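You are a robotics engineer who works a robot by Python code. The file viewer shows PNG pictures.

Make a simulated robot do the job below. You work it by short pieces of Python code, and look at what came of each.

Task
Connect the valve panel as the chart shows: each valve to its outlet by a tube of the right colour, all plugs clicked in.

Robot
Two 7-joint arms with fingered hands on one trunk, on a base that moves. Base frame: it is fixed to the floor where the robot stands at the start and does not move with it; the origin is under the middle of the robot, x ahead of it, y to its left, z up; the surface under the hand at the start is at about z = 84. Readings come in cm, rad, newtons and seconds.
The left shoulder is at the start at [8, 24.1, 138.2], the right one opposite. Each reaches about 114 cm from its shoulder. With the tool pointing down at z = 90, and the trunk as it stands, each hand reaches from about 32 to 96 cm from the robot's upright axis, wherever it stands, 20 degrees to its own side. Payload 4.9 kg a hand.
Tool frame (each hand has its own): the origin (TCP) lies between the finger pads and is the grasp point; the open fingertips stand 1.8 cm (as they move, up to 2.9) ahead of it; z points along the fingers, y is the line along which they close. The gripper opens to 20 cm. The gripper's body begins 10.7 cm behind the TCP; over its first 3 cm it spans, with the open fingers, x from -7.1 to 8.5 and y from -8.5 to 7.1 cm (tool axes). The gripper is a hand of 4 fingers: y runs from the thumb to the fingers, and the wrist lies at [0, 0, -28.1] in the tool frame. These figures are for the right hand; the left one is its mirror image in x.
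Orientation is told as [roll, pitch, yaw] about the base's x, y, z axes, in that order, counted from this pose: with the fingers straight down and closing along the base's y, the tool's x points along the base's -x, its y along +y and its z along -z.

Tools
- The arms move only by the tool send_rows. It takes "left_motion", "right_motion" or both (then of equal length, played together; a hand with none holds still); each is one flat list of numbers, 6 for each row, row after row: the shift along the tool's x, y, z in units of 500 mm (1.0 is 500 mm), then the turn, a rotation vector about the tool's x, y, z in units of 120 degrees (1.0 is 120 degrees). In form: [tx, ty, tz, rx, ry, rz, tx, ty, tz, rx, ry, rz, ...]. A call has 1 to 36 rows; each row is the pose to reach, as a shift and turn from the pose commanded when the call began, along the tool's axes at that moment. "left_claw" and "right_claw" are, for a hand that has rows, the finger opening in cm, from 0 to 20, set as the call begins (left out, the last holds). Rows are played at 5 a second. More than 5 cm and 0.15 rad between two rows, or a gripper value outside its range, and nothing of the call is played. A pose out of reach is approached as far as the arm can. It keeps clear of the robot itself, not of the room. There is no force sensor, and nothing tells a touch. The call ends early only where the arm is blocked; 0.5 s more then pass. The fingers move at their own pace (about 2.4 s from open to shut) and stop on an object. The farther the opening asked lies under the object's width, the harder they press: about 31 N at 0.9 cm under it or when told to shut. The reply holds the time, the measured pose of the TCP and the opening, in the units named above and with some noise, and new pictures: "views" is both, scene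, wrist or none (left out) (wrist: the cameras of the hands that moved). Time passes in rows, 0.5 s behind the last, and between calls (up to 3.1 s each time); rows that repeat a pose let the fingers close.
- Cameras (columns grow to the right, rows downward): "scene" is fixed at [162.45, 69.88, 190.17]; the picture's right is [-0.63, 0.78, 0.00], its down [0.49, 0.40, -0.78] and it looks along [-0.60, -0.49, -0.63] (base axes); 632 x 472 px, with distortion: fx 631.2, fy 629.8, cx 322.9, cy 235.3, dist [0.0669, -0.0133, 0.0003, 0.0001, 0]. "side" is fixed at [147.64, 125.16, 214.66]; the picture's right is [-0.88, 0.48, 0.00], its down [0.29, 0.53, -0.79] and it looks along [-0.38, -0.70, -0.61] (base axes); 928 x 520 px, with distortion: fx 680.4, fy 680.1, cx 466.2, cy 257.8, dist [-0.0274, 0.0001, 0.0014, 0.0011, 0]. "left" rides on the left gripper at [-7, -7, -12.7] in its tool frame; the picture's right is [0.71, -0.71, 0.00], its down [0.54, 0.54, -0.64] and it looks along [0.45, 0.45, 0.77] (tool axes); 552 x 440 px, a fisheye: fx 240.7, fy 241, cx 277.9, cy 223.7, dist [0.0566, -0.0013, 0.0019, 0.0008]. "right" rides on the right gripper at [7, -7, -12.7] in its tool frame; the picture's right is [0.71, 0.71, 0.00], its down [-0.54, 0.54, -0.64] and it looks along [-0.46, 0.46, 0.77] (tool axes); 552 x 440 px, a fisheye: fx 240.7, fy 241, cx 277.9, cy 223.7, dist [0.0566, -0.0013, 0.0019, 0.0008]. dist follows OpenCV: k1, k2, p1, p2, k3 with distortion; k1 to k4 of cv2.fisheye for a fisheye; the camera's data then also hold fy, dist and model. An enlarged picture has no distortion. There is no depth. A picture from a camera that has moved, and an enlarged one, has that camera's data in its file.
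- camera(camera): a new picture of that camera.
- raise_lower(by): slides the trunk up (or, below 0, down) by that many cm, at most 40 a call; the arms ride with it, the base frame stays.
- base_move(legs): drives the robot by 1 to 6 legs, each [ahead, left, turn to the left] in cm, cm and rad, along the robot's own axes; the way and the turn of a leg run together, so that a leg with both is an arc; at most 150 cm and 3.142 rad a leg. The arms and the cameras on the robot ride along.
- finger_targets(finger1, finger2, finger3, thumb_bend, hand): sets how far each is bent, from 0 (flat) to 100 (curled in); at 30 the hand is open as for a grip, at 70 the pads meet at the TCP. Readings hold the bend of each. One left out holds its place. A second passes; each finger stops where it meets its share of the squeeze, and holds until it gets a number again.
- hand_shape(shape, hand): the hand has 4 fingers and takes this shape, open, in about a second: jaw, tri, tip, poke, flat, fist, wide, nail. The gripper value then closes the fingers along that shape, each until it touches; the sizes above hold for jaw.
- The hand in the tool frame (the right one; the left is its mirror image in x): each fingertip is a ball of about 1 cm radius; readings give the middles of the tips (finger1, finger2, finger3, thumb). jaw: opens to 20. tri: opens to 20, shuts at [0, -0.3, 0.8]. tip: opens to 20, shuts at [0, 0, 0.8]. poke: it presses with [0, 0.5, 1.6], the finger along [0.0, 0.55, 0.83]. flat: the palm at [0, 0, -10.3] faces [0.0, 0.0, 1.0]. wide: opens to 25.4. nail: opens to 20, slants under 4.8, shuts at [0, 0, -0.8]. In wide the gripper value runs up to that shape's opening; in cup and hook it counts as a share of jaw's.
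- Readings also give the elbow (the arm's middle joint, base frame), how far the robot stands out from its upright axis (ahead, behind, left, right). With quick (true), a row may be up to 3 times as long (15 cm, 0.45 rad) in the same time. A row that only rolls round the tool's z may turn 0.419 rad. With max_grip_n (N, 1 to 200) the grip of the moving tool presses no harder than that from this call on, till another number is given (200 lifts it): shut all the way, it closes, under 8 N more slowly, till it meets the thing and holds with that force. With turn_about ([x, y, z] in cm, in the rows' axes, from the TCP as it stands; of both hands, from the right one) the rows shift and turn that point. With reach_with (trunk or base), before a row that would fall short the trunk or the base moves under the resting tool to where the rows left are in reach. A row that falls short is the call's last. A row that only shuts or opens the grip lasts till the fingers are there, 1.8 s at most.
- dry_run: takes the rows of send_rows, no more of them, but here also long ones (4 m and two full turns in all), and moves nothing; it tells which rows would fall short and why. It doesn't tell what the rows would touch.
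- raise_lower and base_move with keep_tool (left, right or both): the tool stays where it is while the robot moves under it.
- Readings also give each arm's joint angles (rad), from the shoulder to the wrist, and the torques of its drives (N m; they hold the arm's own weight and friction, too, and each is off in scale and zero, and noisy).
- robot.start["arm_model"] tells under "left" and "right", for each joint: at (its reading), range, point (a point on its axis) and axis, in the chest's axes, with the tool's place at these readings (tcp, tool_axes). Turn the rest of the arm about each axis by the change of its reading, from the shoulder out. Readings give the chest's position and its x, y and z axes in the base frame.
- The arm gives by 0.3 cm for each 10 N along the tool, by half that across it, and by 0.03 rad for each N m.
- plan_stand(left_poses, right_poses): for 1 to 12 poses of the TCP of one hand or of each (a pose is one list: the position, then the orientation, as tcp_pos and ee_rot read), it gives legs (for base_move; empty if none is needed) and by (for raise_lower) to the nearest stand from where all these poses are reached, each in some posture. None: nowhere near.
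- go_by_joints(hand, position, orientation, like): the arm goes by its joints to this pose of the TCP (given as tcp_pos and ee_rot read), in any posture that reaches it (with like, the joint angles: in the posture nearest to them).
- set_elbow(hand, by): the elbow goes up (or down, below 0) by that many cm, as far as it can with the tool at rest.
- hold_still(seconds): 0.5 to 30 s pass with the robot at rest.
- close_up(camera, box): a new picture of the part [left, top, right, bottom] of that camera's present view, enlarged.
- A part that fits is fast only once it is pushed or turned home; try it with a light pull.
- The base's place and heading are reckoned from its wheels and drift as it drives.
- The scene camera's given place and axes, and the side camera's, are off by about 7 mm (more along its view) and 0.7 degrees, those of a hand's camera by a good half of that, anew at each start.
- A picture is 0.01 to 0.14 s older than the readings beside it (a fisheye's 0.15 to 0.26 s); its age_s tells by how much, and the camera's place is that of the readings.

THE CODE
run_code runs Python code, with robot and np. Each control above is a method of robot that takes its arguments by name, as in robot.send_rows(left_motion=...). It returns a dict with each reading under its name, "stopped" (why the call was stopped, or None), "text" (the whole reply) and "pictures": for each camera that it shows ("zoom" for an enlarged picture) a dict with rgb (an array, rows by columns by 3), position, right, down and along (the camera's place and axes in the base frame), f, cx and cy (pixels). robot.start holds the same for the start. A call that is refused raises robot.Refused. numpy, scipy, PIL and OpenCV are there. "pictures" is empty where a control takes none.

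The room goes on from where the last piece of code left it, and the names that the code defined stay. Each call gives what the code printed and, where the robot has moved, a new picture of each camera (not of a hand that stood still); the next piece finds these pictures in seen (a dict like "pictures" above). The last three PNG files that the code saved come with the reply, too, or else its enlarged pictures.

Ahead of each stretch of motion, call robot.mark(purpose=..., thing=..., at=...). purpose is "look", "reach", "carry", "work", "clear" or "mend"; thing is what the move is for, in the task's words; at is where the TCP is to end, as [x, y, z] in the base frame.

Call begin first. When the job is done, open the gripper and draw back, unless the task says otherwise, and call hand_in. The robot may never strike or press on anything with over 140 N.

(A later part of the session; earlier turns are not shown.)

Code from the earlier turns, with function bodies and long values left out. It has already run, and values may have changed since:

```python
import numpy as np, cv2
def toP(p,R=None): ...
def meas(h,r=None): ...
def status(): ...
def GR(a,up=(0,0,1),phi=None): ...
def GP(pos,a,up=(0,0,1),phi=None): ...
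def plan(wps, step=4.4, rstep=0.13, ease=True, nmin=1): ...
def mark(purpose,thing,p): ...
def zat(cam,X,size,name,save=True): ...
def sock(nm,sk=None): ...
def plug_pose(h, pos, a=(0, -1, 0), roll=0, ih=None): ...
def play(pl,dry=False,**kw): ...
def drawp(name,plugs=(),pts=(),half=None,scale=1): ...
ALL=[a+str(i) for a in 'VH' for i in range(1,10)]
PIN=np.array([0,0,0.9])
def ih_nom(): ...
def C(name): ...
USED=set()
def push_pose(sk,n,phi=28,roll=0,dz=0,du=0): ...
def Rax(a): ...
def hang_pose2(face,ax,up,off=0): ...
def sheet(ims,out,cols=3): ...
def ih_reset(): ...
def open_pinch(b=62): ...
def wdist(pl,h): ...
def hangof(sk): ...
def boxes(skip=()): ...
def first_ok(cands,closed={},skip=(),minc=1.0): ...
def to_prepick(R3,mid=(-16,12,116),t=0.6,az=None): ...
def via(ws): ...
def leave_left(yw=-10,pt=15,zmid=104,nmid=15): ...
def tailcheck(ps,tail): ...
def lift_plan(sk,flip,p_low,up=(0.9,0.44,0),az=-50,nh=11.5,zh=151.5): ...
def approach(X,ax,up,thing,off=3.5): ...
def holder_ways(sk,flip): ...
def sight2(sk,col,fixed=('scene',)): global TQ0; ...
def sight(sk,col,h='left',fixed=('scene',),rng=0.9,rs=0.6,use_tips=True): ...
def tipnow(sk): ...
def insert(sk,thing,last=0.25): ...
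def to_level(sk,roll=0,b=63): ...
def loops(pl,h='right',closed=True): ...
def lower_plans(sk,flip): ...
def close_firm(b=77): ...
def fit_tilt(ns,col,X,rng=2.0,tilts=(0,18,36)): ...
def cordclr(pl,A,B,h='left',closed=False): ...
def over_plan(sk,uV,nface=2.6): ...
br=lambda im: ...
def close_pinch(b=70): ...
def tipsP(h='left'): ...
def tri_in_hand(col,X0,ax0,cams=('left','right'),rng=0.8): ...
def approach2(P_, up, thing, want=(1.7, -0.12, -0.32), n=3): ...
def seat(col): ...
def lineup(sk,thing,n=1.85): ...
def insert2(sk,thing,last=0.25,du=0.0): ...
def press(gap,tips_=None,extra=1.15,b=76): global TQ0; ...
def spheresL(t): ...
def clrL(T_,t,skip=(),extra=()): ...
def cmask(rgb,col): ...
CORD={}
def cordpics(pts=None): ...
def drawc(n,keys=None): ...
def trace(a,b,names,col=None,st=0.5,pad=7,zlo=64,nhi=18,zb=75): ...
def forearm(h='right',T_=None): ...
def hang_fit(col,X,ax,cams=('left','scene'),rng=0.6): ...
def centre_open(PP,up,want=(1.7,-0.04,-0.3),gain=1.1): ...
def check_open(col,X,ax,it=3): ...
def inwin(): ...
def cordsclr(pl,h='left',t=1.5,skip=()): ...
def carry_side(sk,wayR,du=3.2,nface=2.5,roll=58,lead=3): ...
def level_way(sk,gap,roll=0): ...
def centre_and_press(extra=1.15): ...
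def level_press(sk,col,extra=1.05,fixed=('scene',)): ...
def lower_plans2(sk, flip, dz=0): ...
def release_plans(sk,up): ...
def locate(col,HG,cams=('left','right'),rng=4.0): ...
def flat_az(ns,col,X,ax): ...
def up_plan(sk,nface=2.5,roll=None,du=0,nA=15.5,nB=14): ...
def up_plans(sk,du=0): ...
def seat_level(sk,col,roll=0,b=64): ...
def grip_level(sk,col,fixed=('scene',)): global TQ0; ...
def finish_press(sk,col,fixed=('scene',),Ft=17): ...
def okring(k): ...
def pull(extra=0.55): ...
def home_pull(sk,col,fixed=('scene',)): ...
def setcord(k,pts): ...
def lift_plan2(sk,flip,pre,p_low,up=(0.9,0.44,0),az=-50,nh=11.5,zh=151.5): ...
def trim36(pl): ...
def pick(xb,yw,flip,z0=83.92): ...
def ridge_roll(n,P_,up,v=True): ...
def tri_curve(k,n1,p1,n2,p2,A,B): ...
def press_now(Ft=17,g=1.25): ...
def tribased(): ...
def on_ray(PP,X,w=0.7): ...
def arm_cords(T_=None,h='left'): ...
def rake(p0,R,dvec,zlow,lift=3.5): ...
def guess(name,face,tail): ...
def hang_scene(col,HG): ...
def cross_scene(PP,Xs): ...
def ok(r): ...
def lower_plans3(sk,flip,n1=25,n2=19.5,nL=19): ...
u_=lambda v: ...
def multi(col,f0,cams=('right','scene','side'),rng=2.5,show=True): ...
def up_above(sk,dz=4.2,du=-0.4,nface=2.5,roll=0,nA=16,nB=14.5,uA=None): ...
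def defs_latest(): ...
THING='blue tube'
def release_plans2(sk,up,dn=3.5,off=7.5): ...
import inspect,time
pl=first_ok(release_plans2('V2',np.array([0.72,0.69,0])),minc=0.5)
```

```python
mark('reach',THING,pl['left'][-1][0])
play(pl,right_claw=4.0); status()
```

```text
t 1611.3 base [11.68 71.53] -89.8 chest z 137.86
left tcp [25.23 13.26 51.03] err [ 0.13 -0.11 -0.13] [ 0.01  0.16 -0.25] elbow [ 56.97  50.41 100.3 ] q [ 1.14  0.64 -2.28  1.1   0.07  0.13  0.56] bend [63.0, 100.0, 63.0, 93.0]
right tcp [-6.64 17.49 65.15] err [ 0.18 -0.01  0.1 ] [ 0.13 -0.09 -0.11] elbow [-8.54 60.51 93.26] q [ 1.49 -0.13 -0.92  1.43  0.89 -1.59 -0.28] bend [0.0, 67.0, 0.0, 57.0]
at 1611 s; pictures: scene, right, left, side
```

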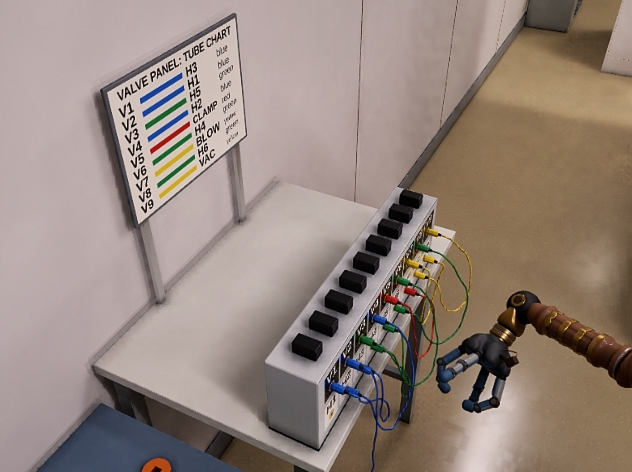

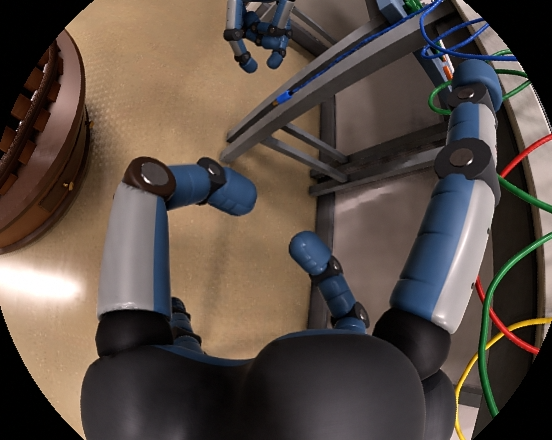

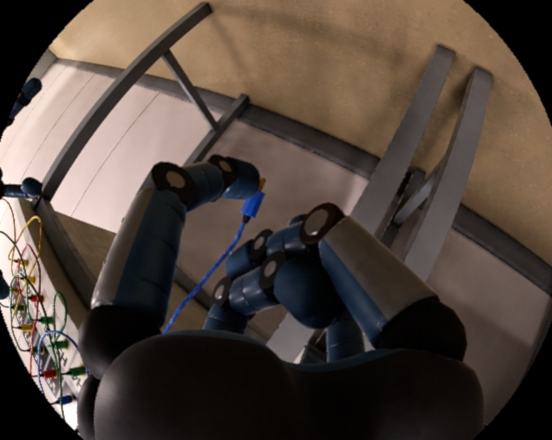

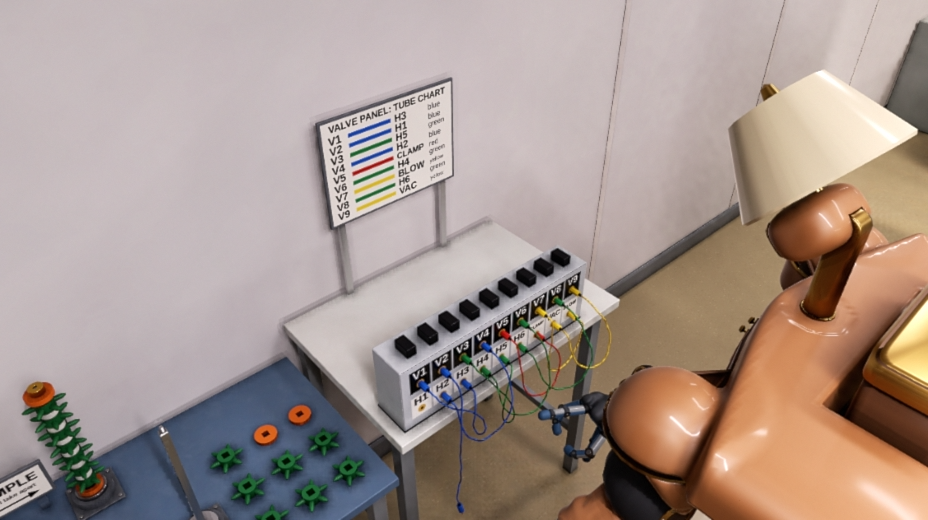

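```python
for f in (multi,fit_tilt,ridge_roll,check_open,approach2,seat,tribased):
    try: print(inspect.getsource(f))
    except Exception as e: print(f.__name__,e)
HG=hangof('V2')+[0.5,2.5,0]
zat('right',HG,92,'wright',0); zat('left',HG,92,'wleft',0); zat('side',HG,100,'wside',0)
sheet([br('wright') if False else C('wright')['rgb'] if False else drawp('wright',[],[],half=260),drawp('wleft',[],[],half=260),drawp('wside',[],[],half=260)],'b',2)
```

```text
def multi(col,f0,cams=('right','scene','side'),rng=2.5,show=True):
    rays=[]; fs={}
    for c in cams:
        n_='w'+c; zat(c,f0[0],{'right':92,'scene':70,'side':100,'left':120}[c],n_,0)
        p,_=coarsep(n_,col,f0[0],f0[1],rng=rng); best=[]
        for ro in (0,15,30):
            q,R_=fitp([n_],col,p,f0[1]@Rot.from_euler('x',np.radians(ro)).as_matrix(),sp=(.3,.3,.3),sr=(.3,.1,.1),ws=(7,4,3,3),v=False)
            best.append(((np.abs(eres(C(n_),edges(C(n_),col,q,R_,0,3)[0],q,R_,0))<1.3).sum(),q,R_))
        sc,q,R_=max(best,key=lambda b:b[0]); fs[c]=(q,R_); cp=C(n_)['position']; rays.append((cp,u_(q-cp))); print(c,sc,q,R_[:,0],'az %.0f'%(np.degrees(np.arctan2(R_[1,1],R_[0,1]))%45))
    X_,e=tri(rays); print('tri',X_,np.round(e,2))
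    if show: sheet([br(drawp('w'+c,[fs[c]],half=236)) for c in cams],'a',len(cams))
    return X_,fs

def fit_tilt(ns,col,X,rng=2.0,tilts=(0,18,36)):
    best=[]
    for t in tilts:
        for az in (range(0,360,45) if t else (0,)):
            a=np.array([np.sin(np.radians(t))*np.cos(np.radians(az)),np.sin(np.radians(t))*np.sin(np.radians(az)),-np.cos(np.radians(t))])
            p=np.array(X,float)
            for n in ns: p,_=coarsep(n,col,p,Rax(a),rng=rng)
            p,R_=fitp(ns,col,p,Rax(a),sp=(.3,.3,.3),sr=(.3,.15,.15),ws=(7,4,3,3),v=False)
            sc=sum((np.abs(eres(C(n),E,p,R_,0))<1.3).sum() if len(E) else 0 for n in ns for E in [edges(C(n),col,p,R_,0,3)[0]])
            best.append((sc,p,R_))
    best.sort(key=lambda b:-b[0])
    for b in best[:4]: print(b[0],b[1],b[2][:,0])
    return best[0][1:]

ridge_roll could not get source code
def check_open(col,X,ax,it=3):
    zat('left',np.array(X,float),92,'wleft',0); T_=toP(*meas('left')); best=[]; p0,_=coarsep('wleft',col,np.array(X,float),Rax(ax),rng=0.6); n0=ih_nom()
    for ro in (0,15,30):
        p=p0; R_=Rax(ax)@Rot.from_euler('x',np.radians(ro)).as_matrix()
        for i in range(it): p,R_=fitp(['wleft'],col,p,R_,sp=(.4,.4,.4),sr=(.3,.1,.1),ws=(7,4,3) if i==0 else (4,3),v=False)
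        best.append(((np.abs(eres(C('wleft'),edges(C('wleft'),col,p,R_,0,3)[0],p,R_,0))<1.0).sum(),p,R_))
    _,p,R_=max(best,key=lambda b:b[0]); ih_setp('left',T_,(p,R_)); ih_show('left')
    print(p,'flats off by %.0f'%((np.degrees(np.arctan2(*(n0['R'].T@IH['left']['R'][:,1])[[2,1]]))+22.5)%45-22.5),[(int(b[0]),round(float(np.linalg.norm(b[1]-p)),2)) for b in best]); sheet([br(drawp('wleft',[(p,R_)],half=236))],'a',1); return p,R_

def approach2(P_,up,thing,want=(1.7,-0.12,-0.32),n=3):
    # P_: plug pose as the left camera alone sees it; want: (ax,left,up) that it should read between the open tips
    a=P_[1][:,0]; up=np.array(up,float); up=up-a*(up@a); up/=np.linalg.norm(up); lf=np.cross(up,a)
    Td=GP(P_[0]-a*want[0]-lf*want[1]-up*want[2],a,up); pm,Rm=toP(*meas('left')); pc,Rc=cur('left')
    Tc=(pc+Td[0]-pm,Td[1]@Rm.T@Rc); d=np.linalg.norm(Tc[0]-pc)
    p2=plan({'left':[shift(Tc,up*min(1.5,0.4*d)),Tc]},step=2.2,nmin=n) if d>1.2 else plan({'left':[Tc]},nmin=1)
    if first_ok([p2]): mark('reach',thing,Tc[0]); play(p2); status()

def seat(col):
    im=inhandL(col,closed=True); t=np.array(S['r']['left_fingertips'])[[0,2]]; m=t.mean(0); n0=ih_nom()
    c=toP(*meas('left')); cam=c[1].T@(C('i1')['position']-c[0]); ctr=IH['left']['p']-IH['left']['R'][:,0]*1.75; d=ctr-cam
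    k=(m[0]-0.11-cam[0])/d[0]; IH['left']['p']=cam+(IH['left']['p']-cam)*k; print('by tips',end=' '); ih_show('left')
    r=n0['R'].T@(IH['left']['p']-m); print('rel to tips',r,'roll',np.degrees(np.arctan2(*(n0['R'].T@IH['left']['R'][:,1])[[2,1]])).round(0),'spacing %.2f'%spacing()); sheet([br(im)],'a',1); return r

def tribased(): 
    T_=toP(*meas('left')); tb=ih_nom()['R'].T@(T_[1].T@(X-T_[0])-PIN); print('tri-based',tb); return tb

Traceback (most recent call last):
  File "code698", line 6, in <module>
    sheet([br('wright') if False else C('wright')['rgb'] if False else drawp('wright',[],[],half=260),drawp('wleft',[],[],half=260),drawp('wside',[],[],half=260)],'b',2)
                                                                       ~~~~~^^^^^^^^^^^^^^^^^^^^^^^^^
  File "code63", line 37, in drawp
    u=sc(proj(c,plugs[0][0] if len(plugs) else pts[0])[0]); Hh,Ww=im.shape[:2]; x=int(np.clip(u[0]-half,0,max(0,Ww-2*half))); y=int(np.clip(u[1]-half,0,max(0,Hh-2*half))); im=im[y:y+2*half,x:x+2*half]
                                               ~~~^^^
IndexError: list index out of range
at 1611 s; pictures: 2246_zoom.png, 2247_zoom.png, 2248_zoom.png
```

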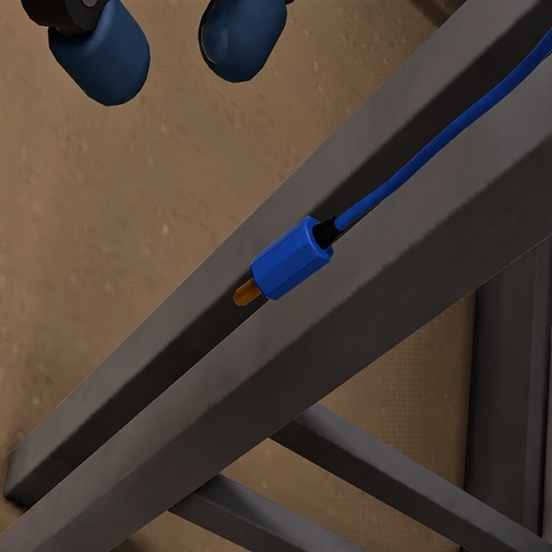

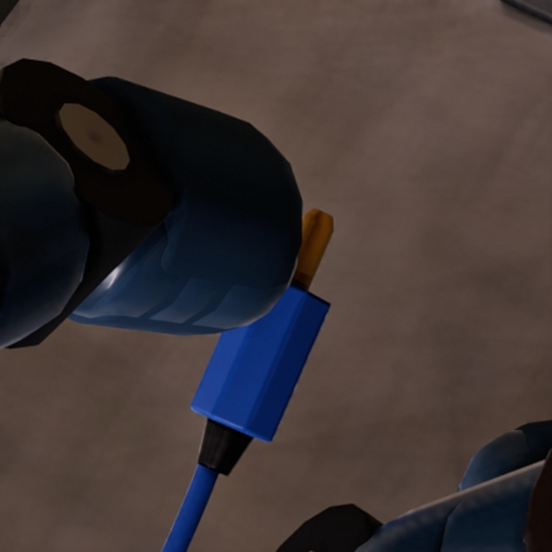

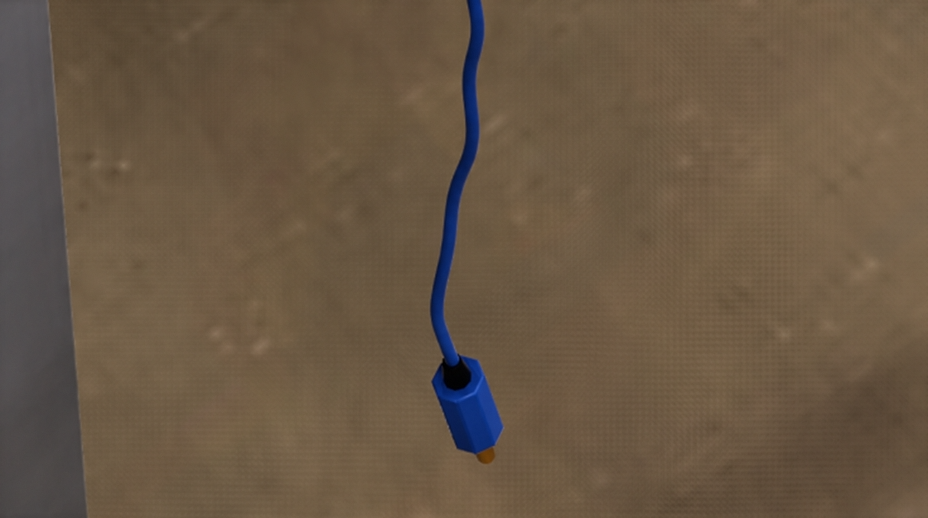

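```python
f0=fit_tilt(['wright'],'b',HG,rng=2.0)
f1=fit_tilt(['wside'],'b',HG,rng=2.0)
print(f0[0],f1[0])
```

```text
71 [20.01  7.22 48.84] [-0.14  0.18 -0.97]
70 [19.99  7.24 48.88] [-0.11  0.17 -0.98]
70 [20.02  7.23 48.85] [-0.12  0.18 -0.97]
67 [20.03  7.22 48.82] [-0.15  0.2  -0.97]
64 [19.64  7.14 48.63] [-0.14  0.17 -0.98]
62 [19.64  7.13 48.64] [-0.14  0.16 -0.98]
44 [19.75  7.6  48.37] [ 0.02  0.53 -0.85]
40 [19.56  6.86 48.82] [-0.21 -0.   -0.98]
[20.01  7.22 48.84] [19.64  7.14 48.63]
at 1611 s; pictures: none, as the robot has not moved
```

```python
X,fs=multi('b',(np.array([19.85,7.2,48.8]),Rax([-0.14,0.17,-0.975])),cams=('left','right','side'),rng=1.2)
UPH=np.array([0.6,0.8,0])
try:
    print(ridge_roll('wside',fs['side'],UPH))
    print(ridge_roll('wright',fs['right'],UPH))
    print(ridge_roll('wleft',fs['left'],UPH))
except Exception as e: print(e)
```

```text
left 86 [20.08  7.05 48.83] [-0.12  0.18 -0.98] az 23
right 71 [19.97  7.26 48.89] [-0.13  0.18 -0.97] az 42
side 62 [19.73  7.22 48.82] [-0.14  0.16 -0.98] az 25
tri [19.96  7.24 48.9 ] [0.2  0.03 0.2 ]
ridges [-0.73, -0.36, 0.24, 0.74] sides [-0.73  0.74]
flats off by [(-20, np.float64(0.221)), (-19, np.float64(0.221)), (-21, np.float64(0.214)), (-18, np.float64(0.209))] flat az 72
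(np.float64(-20.0), array([0.3 , 0.95, 0.11]))
ridges [-0.79, -0.44, 0.14, 0.66, 0.76] sides [-0.79  0.66]
flats off by [(-9, np.float64(0.21)), (-8, np.float64(0.207)), (-10, np.float64(0.206)), (-11, np.float64(0.201))] flat az 61
(np.float64(-9.0), array([0.48, 0.87, 0.1 ]))
ridges [-1.05, -0.75, -0.38, -0.28, 0.23, 0.33, 0.75] sides [-0.75  0.75]
flats off by [(-16, np.float64(0.224)), (-17, np.float64(0.224)), (-18, np.float64(0.224)), (-19, np.float64(0.223))] flat az 68
(np.float64(-16.0), array([0.37, 0.92, 0.13]))
at 1611 s; pictures: a.png
```

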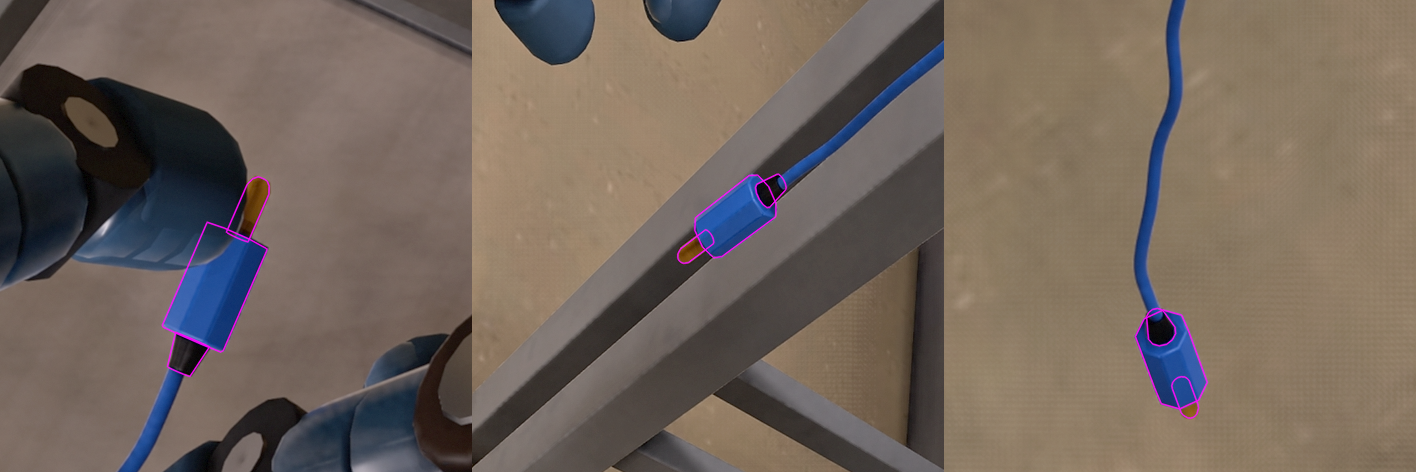

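```python
ax=u_(np.array([-0.13,0.175,-0.975])); az=np.radians(68); UPH=np.array([np.cos(az),np.sin(az),0])
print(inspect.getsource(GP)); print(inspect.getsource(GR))
for a_ in (ax,u_(ax+np.array([0,0,-1.])),np.array([0,0,-1.])):
    for azd in (68,58,23):
        up=np.array([np.cos(np.radians(azd)),np.sin(np.radians(azd)),0])
        T_=hang_pose2(X,a_,up,0); print(a_.round(2),azd,'tool z',T_[1][:,2].round(2),'wrist',(T_[0]-28.1*T_[1][:,2]).round(1),'wd',wdist('left',T_) if 'wdist' in globals() else '',clrL(T_,2.5))
        cordsclr({'left':[T_]},'left',2.5)
```

```text
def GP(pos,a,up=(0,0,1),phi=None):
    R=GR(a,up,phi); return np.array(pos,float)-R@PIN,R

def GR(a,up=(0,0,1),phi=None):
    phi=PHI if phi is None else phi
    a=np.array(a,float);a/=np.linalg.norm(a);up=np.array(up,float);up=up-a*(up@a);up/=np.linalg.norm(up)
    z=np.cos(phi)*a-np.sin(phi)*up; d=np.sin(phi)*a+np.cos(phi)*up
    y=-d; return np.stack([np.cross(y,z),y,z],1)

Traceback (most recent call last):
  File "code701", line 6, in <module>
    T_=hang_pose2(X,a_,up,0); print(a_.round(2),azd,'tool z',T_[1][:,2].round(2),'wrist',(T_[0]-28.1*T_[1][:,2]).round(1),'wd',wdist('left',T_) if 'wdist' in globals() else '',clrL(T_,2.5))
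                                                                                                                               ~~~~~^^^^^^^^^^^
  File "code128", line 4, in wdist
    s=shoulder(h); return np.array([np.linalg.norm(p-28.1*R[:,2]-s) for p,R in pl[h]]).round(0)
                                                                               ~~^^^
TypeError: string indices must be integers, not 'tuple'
at 1611 s; pictures: none, as the robot has not moved
```

```python
for a_ in (ax,u_(ax+np.array([0,0,-1.]))):
    for azd in (68,58,23):
        up=np.array([np.cos(np.radians(azd)),np.sin(np.radians(azd)),0])
        T_=hang_pose2(X,a_,up,0); print(a_.round(2),azd,'tool z',T_[1][:,2].round(2),'wrist',(T_[0]-28.1*T_[1][:,2]).round(1),'wd',wdist({'left':[T_]},'left'),clrL(T_,2.5))
        cordsclr({'left':[T_]},'left',2.5)
```

```text
[-0.13  0.18 -0.98] 68 tool z [-0.39 -0.6  -0.7 ] wrist [31.4 24.3 70.9] wd [78.] legL 6.0 [4.5, 0.0, -1.2] | blue 11.7 [0.0, 4.0, -13.0] | table 16.0 [0.0, 4.0, -13.0]
left to cords: []
[-0.13  0.18 -0.98] 58 tool z [-0.5  -0.54 -0.67] wrist [34.8 22.6 70.2] wd [79.] legL 5.3 [5.8, 0.0, -4.5] | blue 10.4 [4.0, 0.0, -13.0] | table 16.0 [0.0, 4.0, -13.0]
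left to cords: []
[-0.13  0.18 -0.98] 23 tool z [-0.79 -0.2  -0.58] wrist [43.2 12.8 67.3] wd [87.] legL 1.9 [5.9, 0.0, -7.3] | blue 5.9 [0.0, 0.0, -20.0] | gears 13.3 [0.0, 0.0, -20.0]
left to cords: []
[-0.07  0.09 -0.99] 68 tool z [-0.34 -0.66 -0.67] wrist [29.8 26.3 70.1] wd [78.] legL 6.3 [4.5, 0.0, -1.2] | blue 12.9 [4.0, 0.0, -13.0] | table 16.9 [0.0, 4.0, -13.0]
left to cords: []
[-0.07  0.09 -0.99] 58 tool z [-0.46 -0.6  -0.66] wrist [33.3 24.5 69.7] wd [79.] legL 5.7 [4.5, 0.0, -1.2] | blue 11.3 [4.0, 0.0, -13.0] | table 16.7 [0.0, 4.0, -13.0]
left to cords: []
[-0.07  0.09 -0.99] 23 tool z [-0.76 -0.25 -0.61] wrist [42.  14.3 68.2] wd [86.] legL 2.3 [5.9, 0.0, -7.3] | blue 6.8 [0.0, 0.0, -20.0] | gears 14.1 [0.0, 0.0, -20.0]
left to cords: []
at 1611 s; pictures: none, as the robot has not moved
```

```python
T1=hang_pose2(X,ax,UPH,2.6)
p1=plan({'left':[T1]},step=2.2,rstep=0.13)
if first_ok([p1]):
    mark('reach',THING,T1[0]); play(p1); status()
```

```text
rows 5 every row is in reach
left legL 7.0 (row 4, at [ 6.   0.  -1.2]); blue 12.8 (row 4, at [  0.   4. -13.]); table 17.1 (row 4, at [  0.   4. -13.])
candidate 0
t 1612.8 base [11.68 71.53] -89.8 chest z 137.88
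left tcp [21.53  9.82 51.38] err [-0.03 -0.02 -0.15] [0.02 0.32 0.01] elbow [51.1  53.62 97.01] q [ 1.19  0.46 -2.09  1.18  0.15 -0.21  0.65] bend [63.0, 100.0, 63.0, 92.0]
right tcp [-6.63 17.49 65.13] err [ 0.19 -0.01  0.08] [ 0.13 -0.09 -0.11] elbow [-8.54 60.51 93.26] q [ 1.49 -0.13 -0.92  1.43  0.89 -1.59 -0.28] bend [0.0, 67.0, 0.0, 57.0]
at 1613 s; pictures: scene, left, side
```

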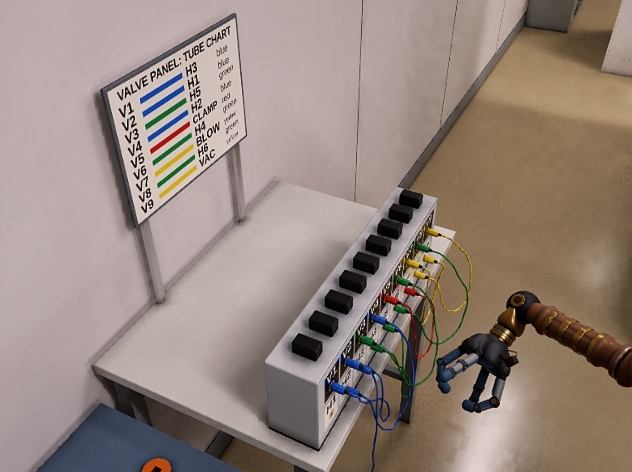

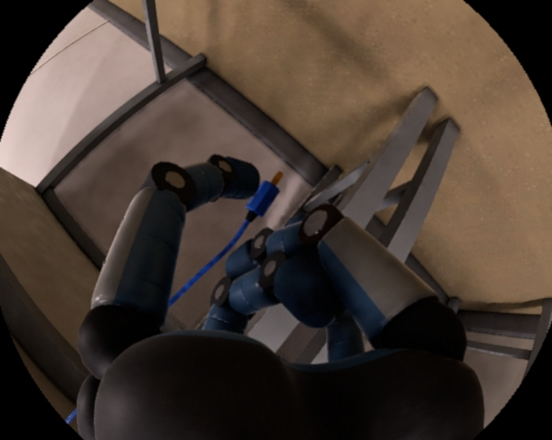

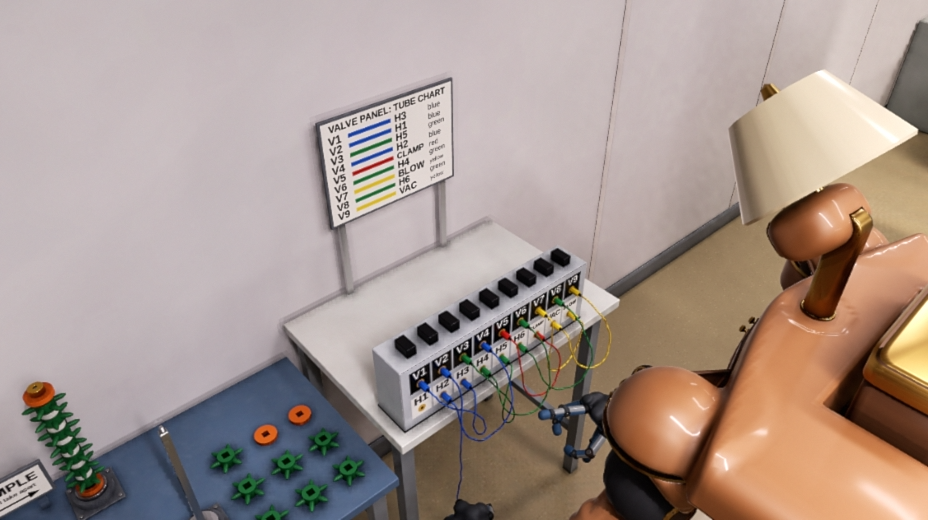

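```python
X0=X.copy()
X,fs=multi('b',(X0,Rax(ax)),cams=('left','right'),rng=0.8)
PP=check_open('b',X,ax); tribased(); print(X-X0)
```

```text
left 120 [19.95  6.98 48.94] [-0.13  0.18 -0.97] az 30
right 62 [19.84  7.17 48.75] [-0.15  0.18 -0.97] az 20
tri [19.88  7.14 48.88] [0.14 0.14]
left face from pinch (ax,left,up) [ 1.51 -0.06 -2.73] axis left/up deg [-0.3 -0.1]
[19.95  7.03 48.97] flats off by -6 [(155, 0.0), (153, 0.01), (151, 0.05)]
tri-based [ 1.62  0.03 -2.67]
[-0.08 -0.1  -0.02]
at 1613 s; pictures: a.png
```

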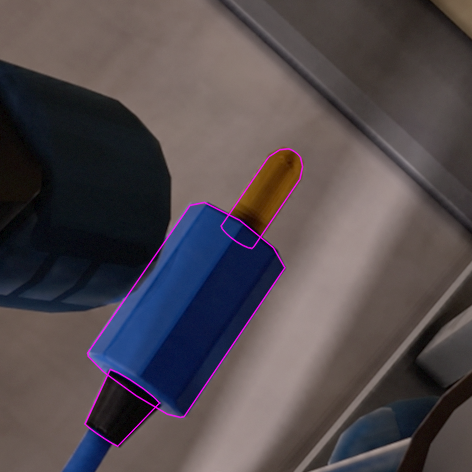

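```python
print(ridge_roll('wleft',PP,UPH))
approach2((PP[0],Rax(u_(PP[1][:,0]+ax))),UPH,THING,want=(1.64,-0.06,-0.2))
```

```text
ridges [-1.05, -0.76, -0.61, -0.38, -0.3, -0.02, 0.6, 0.8, 0.95] sides [-0.76  0.8 ]
flats off by [(1, np.float64(0.224)), (0, np.float64(0.224)), (-1, np.float64(0.224)), (-2, np.float64(0.224))] flat az 66
(np.float64(1.0), array([0.41, 0.91, 0.11]))
rows 3 every row is in reach
left legL 5.0 (row 2, at [ 6.   0.  -1.2]); blue 11.7 (row 2, at [  4.   0. -13.]); table 15.9 (row 2, at [  0.   4. -13.])
candidate 0
t 1613.9 base [11.68 71.53] -89.8 chest z 137.88
left tcp [20.77  7.51 51.33] err [ 0.2  -0.   -0.05] [ 0.1  -0.06 -0.15] elbow [50.08 51.32 97.05] q [ 1.06  0.45 -1.98  1.12  0.17 -0.21  0.65] bend [63.0, 100.0, 63.0, 92.0]
right tcp [-6.63 17.5  65.15] err [0.19 0.   0.1 ] [ 0.13 -0.09 -0.11] elbow [-8.57 60.49 92.98] q [ 1.49 -0.14 -0.92  1.43  0.89 -1.59 -0.28] bend [0.0, 67.0, 0.0, 57.0]
at 1614 s; pictures: scene, left, side
```

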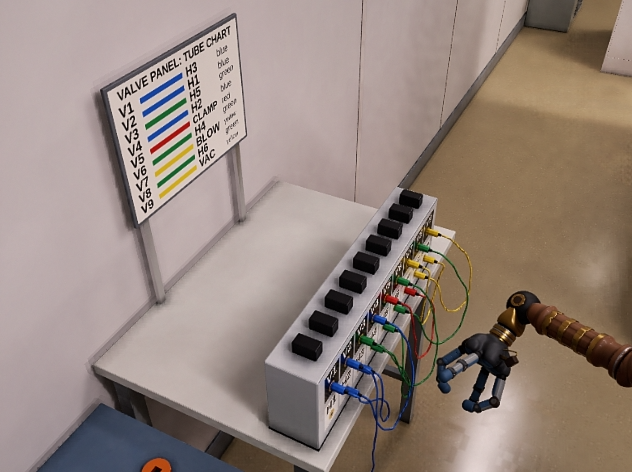

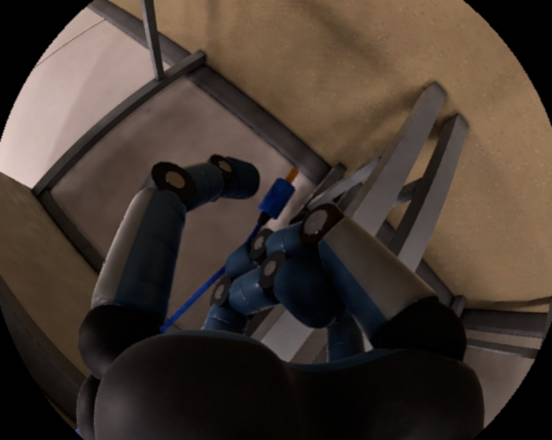

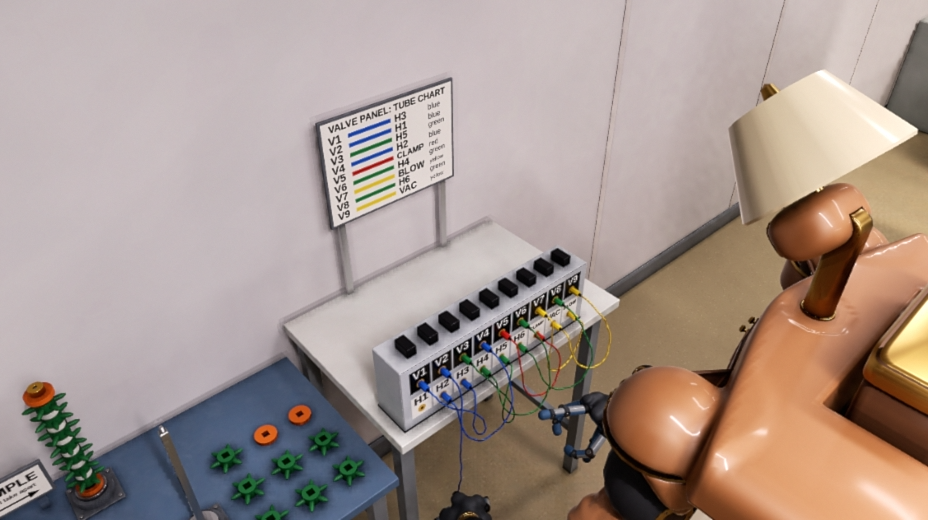

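```python
tribased()
PP=check_open('b',X,ax)
```

```text
tri-based [ 1.87  0.22 -0.27]
left face from pinch (ax,left,up) [ 1.85  0.25 -0.32] axis left/up deg [0.9 0.3]
[19.84  7.09 48.9 ] flats off by 4 [(168, 0.81), (187, 0.0), (191, 0.0)]
at 1614 s; pictures: a.png
```

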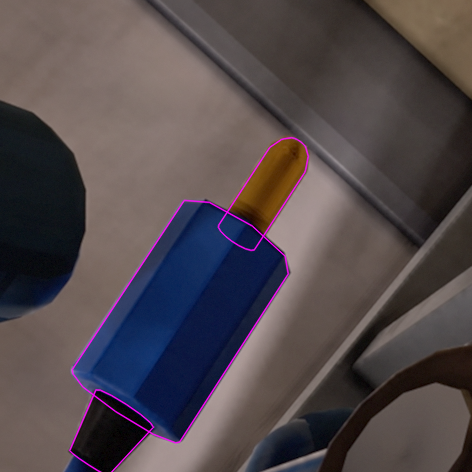

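```python
approach2((PP[0],Rax(u_(PP[1][:,0]+ax))),UPH,THING,want=(1.70,0.08,-0.14))
tb=tribased()
```

```text
rows 1 every row is in reach
left legL 5.0 (row 0, at [ 6.   0.  -1.2]); blue 11.8 (row 0, at [  4.   0. -13.]); table 16.0 (row 0, at [  0.   4. -13.])
candidate 0
t 1614.6 base [11.68 71.53] -89.8 chest z 137.88
left tcp [20.4   7.47 51.  ] err [ 0.06  0.04 -0.24] [ 0.01  0.12 -0.18] elbow [49.65 51.11 97.34] q [ 1.04  0.46 -1.97  1.1   0.18 -0.19  0.66] bend [63.0, 100.0, 63.0, 92.0]
right tcp [-6.65 17.5  65.13] err [ 0.17 -0.    0.08] [ 0.13 -0.09 -0.11] elbow [-8.58 60.16 93.18] q [ 1.49 -0.13 -0.92  1.43  0.89 -1.59 -0.28] bend [0.0, 67.0, 0.0, 57.0]
tri-based [ 1.51 -0.06 -0.04]
at 1615 s; pictures: scene, side
```

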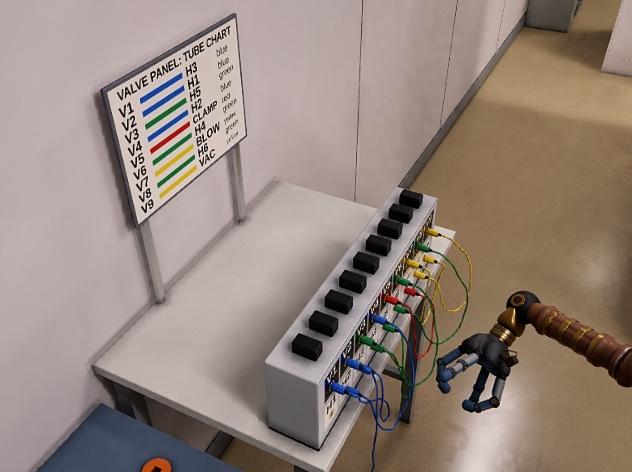

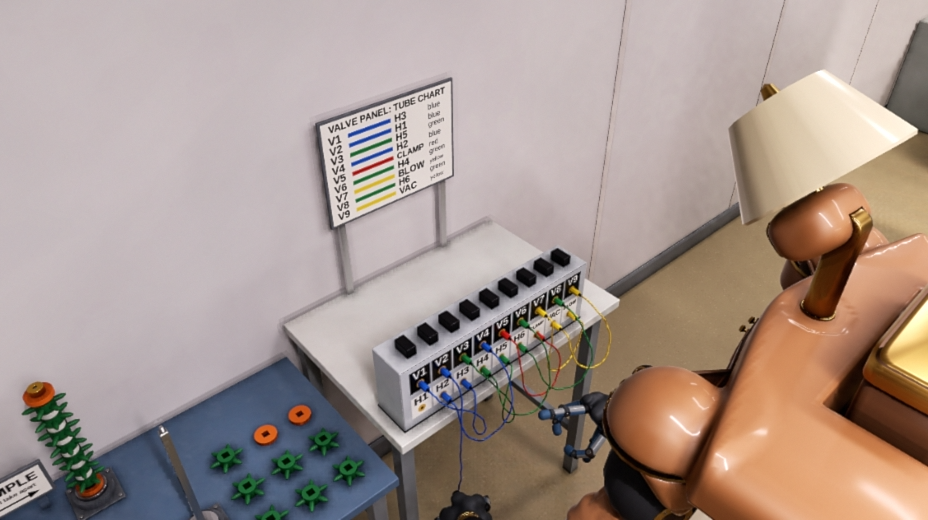

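```python
PP=check_open('b',X,ax)
T_=toP(*meas('left')); lo=ih_nom()['R'].T@(T_[1].T@(PP[0]-T_[0])-PIN); print(lo)
if -0.3<lo[2]<0.05 and 1.35<lo[0]<1.9: close_pinch(72)
```

```text
left face from pinch (ax,left,up) [ 1.51 -0.3  -0.15] axis left/up deg [0.1 0.2]
[20.05  6.95 48.82] flats off by 3 [(190, 0.01), (191, 0.0), (191, 0.0)]
[ 1.51 -0.3  -0.15]
bend [67.0, 100.0, 66.0, 93.0] spacing 3.03 [-1.48  0.04  1.12  1.55 -0.01  1.12]
at 1616 s; pictures: scene, side, a.png
```

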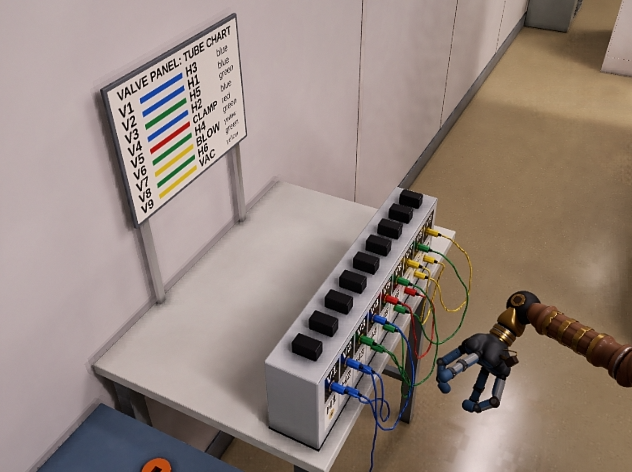

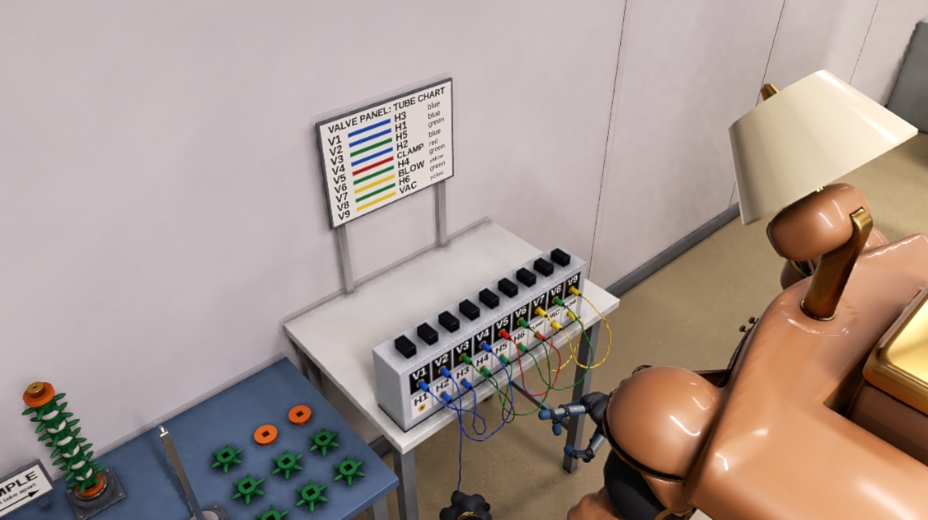

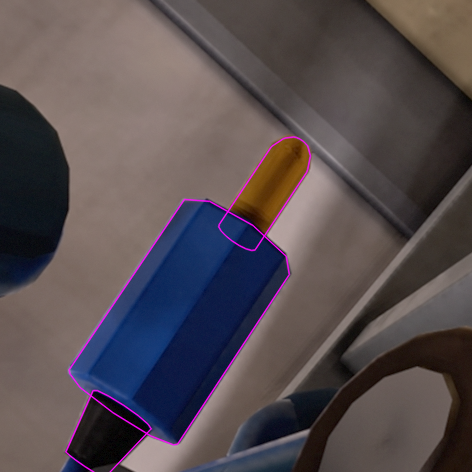

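```python
seat('b')
print(CORD['V1'][::3].round(1)); print(CORD['V4'][::4].round(1))
```

```text
left face from pinch (ax,left,up) [ 1.87 -0.35 -0.71] axis left/up deg [0.6 2.6]
edges 147
by tips left face from pinch (ax,left,up) [1.55 0.09 0.28] axis left/up deg [0.6 2.6]
rel to tips [1.42 0.13 0.46] roll -1.0 spacing 3.03
[[25.6  3.6 97.5]
 [25.   3.7 96.5]
 [24.4  4.3 95.3]
 [23.6  4.6 94.1]
 [22.8  4.7 92.8]
 [21.9  4.9 91.6]
 [20.9  5.2 90.5]
 [19.8  5.4 89.5]
 [18.8  5.6 88.5]
 [17.7  5.7 87.4]
 [16.6  5.8 86.4]
 [15.6  5.8 85.3]
 [14.6  5.8 84.1]
 [13.7  5.9 83. ]
 [12.9  6.  81.7]
 [12.1  6.1 80.4]
 [11.6  6.3 79. ]
 [11.3  6.5 77.6]
 [11.3  6.7 76. ]
 [12.5  6.9 75.6]
 [13.7  6.7 76.5]
 [14.3  6.5 77.8]
 [14.6  6.3 79.3]
 [14.4  6.2 80.8]
 [14.2  6.1 82.2]
 [13.9  6.  83.7]
 [13.7  5.8 85.2]
 [13.5  5.5 86.6]
 [13.3  5.2 88.1]
 [12.8  4.  88.6]]
[[ 6.4  3.6 97.5]
 [ 5.1  3.4 96.2]
 [ 4.   4.  94.5]
 [ 3.2  4.7 92.8]
 [ 2.7  5.3 91. ]
 [ 2.5  6.  89.2]
 [ 2.8  7.  87.4]
 [ 3.4  8.  85.8]
 [ 4.4  9.  84.4]
 [ 5.5  9.7 82.9]
 [ 6.8 10.4 81.5]
 [ 7.9 10.6 79.8]
 [ 9.2 10.7 78.4]
 [11.1 10.7 77.6]
 [13.  10.6 77.2]
 [15.  10.2 77.4]
 [16.6  9.5 78.3]
 [17.8  8.6 79.7]
 [18.5  7.8 81.4]
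 [18.9  7.2 83.2]
 [19.1  6.5 85.1]
 [19.1  5.7 86.9]
 [19.3  4.7 88.6]]
at 1616 s; pictures: a.png
```

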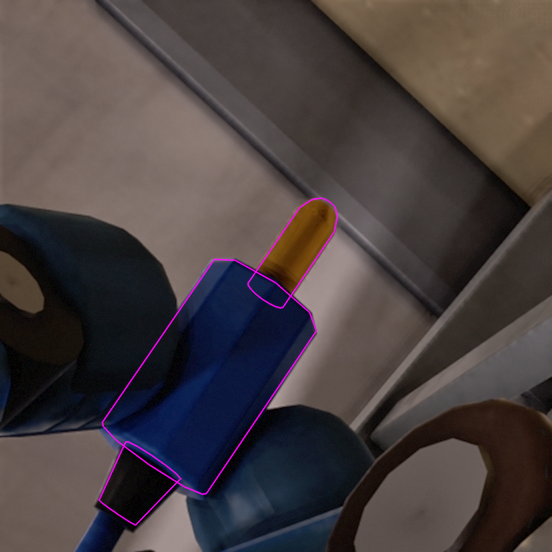

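```python
Xb=X.copy()
X,fs=multi('b',(Xb,Rax(ax)),cams=('left','right'),rng=0.6); tribased(); print(X-Xb)
sheet([br(drawp('wleft',[fs['left']],half=236)),br(drawp('wright',[fs['right']],half=120))],'a',2)
```

```text
left 117 [19.85  6.85 48.64] [-0.13  0.18 -0.97] az 10
right 38 [19.56  7.07 48.62] [-0.14  0.17 -0.98] az 42
tri [19.79  6.91 48.55] [0.12 0.12]
tri-based [ 1.82 -0.13 -0.33]
[-0.1  -0.23 -0.33]
at 1616 s; pictures: a.png
```

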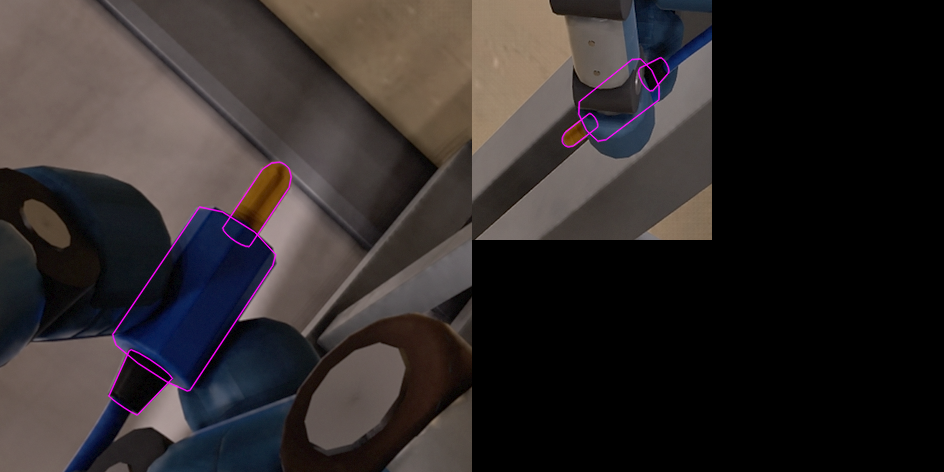

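```python
ih_reset(); AXS=np.array([0,-1.,0])
for ro in (0,30,45,58,70,85):
    Tp=plug_pose('left',sock('H1')+[0,0.6,0],roll=ro)
    print('roll',ro,'ins',clrL(Tp,1.5),'| wd',wdist({'left':[Tp]},'left')); cordsclr({'left':[Tp]},t=1.5)
    ROLL=ro
    for r2 in (ro,ro/2,0):
        T2=push_pose('H1',2.7,3,roll=r2,dz=-0.2); print('    level roll',r2,clrL(T2,2.45),wdist({'left':[T2]},'left'),end=' '); cordsclr({'left':[T2]},t=2.45)
```

```text
roll 0 ins V1 -1.2 [0.0, -4.5, -5.0] | panel 1.4 [0.0, -4.5, -5.0] | H2 1.7 [3.5, 0.0, -1.2] | wd [51.]
left to cords: ['V1 [(0, -0.7)] at [ 0.  -4.5 -5. ]', 'V4 [(0, 2.0)] at [ 3.5  0.  -1.2]']
    level roll 0 H2 0.5 [4.4, 0.0, -1.2] | panel 1.6 [2.4, 0.0, 0.9] | table 3.7 [0.0, 2.7, -3.4] [58.] left to cords: ['V1 [(0, 0.1)] at [ 4.45  0.   -1.2 ]', 'V4 [(0, 0.6)] at [ 4.45  0.   -1.2 ]']
    level roll 0.0 H2 0.5 [4.4, 0.0, -1.2] | panel 1.6 [2.4, 0.0, 0.9] | table 3.7 [0.0, 2.7, -3.4] [58.] left to cords: ['V1 [(0, 0.1)] at [ 4.45  0.   -1.2 ]', 'V4 [(0, 0.6)] at [ 4.45  0.   -1.2 ]']
    level roll 0 H2 0.5 [4.4, 0.0, -1.2] | panel 1.6 [2.4, 0.0, 0.9] | table 3.7 [0.0, 2.7, -3.4] [58.] left to cords: ['V1 [(0, 0.1)] at [ 4.45  0.   -1.2 ]', 'V4 [(0, 0.6)] at [ 4.45  0.   -1.2 ]']
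roll 30 ins panel 1.4 [0.0, -4.5, -5.0] | V1 1.9 [4.8, 0.0, -4.5] | H2 3.4 [1.5, 0.0, 0.9] | wd [52.]
left to cords: ['V1 [(0, -0.7)] at [ 4.2  0.  -2.9]', 'V4 [] at [ 3.5  0.  -1.2]']
    level roll 30 panel 1.6 [2.4, 0.0, 0.9] | H2 1.9 [4.4, 0.0, -1.2] | table 2.1 [-4.4, 0.0, -1.2] [58.] left to cords: ['V1 [(0, -1.0)] at [ 4.45  0.   -1.2 ]', 'V4 [] at [ 4.45  0.   -1.2 ]']
    level roll 15.0 H2 0.9 [4.4, 0.0, -1.2] | panel 1.6 [2.4, 0.0, 0.9] | table 3.0 [-4.4, 0.0, -1.2] [58.] left to cords: ['V1 [(0, -0.6)] at [ 4.45  0.   -1.2 ]', 'V4 [(0, 1.1)] at [ 4.45  0.   -1.2 ]']
    level roll 0 H2 0.5 [4.4, 0.0, -1.2] | panel 1.6 [2.4, 0.0, 0.9] | table 3.7 [0.0, 2.7, -3.4] [58.] left to cords: ['V1 [(0, 0.1)] at [ 4.45  0.   -1.2 ]', 'V4 [(0, 0.6)] at [ 4.45  0.   -1.2 ]']
roll 45 ins V1 1.1 [4.8, 0.0, -4.5] | panel 1.4 [0.0, -4.5, -5.0] | table 2.8 [-3.5, 0.0, -1.2] | wd [54.]
left to cords: ['V1 [(0, -0.1)] at [ 4.2  0.  -2.9]']
    level roll 45 table 1.3 [-4.4, 0.0, -1.2] | panel 1.6 [2.4, 0.0, 0.9] | H2 3.0 [4.4, 0.0, -1.2] [58.] left to cords: ['V1 [(0, -1.0)] at [ 4.45  0.   -1.2 ]', 'V4 [] at [ 0.   5.5 -5. ]']
    level roll 22.5 H2 1.4 [4.4, 0.0, -1.2] | panel 1.6 [2.4, 0.0, 0.9] | table 2.6 [-4.4, 0.0, -1.2] [58.] left to cords: ['V1 [(0, -0.7)] at [ 4.45  0.   -1.2 ]', 'V4 [(0, 1.5)] at [ 4.45  0.   -1.2 ]']
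    level roll 0 H2 0.5 [4.4, 0.0, -1.2] | panel 1.6 [2.4, 0.0, 0.9] | table 3.7 [0.0, 2.7, -3.4] [58.] left to cords: ['V1 [(0, 0.1)] at [ 4.45  0.   -1.2 ]', 'V4 [(0, 0.6)] at [ 4.45  0.   -1.2 ]']
roll 58 ins V1 1.4 [4.8, 0.0, -4.5] | panel 1.5 [1.5, 0.0, 0.9] | table 2.0 [-3.5, 0.0, -1.2] | wd [57.]
left to cords: ['V1 [(0, 0.8)] at [ 3.5  0.  -1.2]']
    level roll 58 table 0.9 [-4.4, 0.0, -1.2] | panel 1.6 [2.4, 0.0, 0.9] | H2 3.6 [2.4, 0.0, 0.9] [59.] left to cords: ['V1 [(0, -0.8)] at [ 4.45  0.   -1.2 ]', 'V4 [(0, 1.9)] at [ 0.   5.5 -5. ]']
    level roll 29.0 panel 1.6 [2.4, 0.0, 0.9] | H2 1.8 [4.4, 0.0, -1.2] | table 2.2 [-4.4, 0.0, -1.2] [58.] left to cords: ['V1 [(0, -1.0)] at [ 4.45  0.   -1.2 ]', 'V4 [(0, 1.9)] at [ 4.45  0.   -1.2 ]']
    level roll 0 H2 0.5 [4.4, 0.0, -1.2] | panel 1.6 [2.4, 0.0, 0.9] | table 3.7 [0.0, 2.7, -3.4] [58.] left to cords: ['V1 [(0, 0.1)] at [ 4.45  0.   -1.2 ]', 'V4 [(0, 0.6)] at [ 4.45  0.   -1.2 ]']
roll 70 ins table 1.4 [-3.5, 0.0, -1.2] | panel 1.5 [1.5, 0.0, 0.9] | V1 2.3 [4.8, 0.0, -4.5] | wd [60.]
left to cords: ['V1 [(0, 1.5)] at [ 3.5  0.  -1.2]']
    level roll 70 table 0.7 [-4.4, 0.0, -1.2] | panel 1.6 [2.4, 0.0, 0.9] | V1 3.2 [4.4, 0.0, -1.2] [59.] left to cords: ['V1 [(0, -0.3)] at [ 4.45  0.   -1.2 ]', 'V4 [(0, 2.0)] at [ 0.   5.5 -5. ]']
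    level roll 35.0 panel 1.6 [2.4, 0.0, 0.9] | table 1.8 [-4.4, 0.0, -1.2] | H2 2.3 [4.4, 0.0, -1.2] [58.] left to cords: ['V1 [(0, -0.8)] at [ 4.45  0.   -1.2 ]', 'V4 [] at [ 4.45  0.   -1.2 ]']
    level roll 0 H2 0.5 [4.4, 0.0, -1.2] | panel 1.6 [2.4, 0.0, 0.9] | table 3.7 [0.0, 2.7, -3.4] [58.] left to cords: ['V1 [(0, 0.1)] at [ 4.45  0.   -1.2 ]', 'V4 [(0, 0.6)] at [ 4.45  0.   -1.2 ]']
roll 85 ins table 0.8 [-3.5, 0.0, -1.2] | panel 1.5 [1.5, 0.0, 0.9] | V1 3.3 [3.5, 0.0, -1.2] | wd [65.]
left to cords: ['V1 [] at [ 3.5  0.  -1.2]']
    level roll 85 table 0.6 [-4.4, 0.0, -1.2] | panel 1.6 [2.4, 0.0, 0.9] | V1 2.8 [4.4, 0.0, -1.2] [59.] left to cords: ['V1 [(0, 0.6)] at [ 4.45  0.   -1.2 ]', 'V4 [] at [ 0.   5.5 -5. ]']
    level roll 42.5 table 1.5 [-4.4, 0.0, -1.2] | panel 1.6 [2.4, 0.0, 0.9] | H2 2.8 [4.4, 0.0, -1.2] [58.] left to cords: ['V1 [(0, -1.1)] at [ 4.45  0.   -1.2 ]', 'V4 [] at [ 0.   5.5 -5. ]']
    level roll 0 H2 0.5 [4.4, 0.0, -1.2] | panel 1.6 [2.4, 0.0, 0.9] | table 3.7 [0.0, 2.7, -3.4] [58.] left to cords: ['V1 [(0, 0.1)] at [ 4.45  0.   -1.2 ]', 'V4 [(0, 0.6)] at [ 4.45  0.   -1.2 ]']
at 1616 s; pictures: none, as the robot has not moved
```

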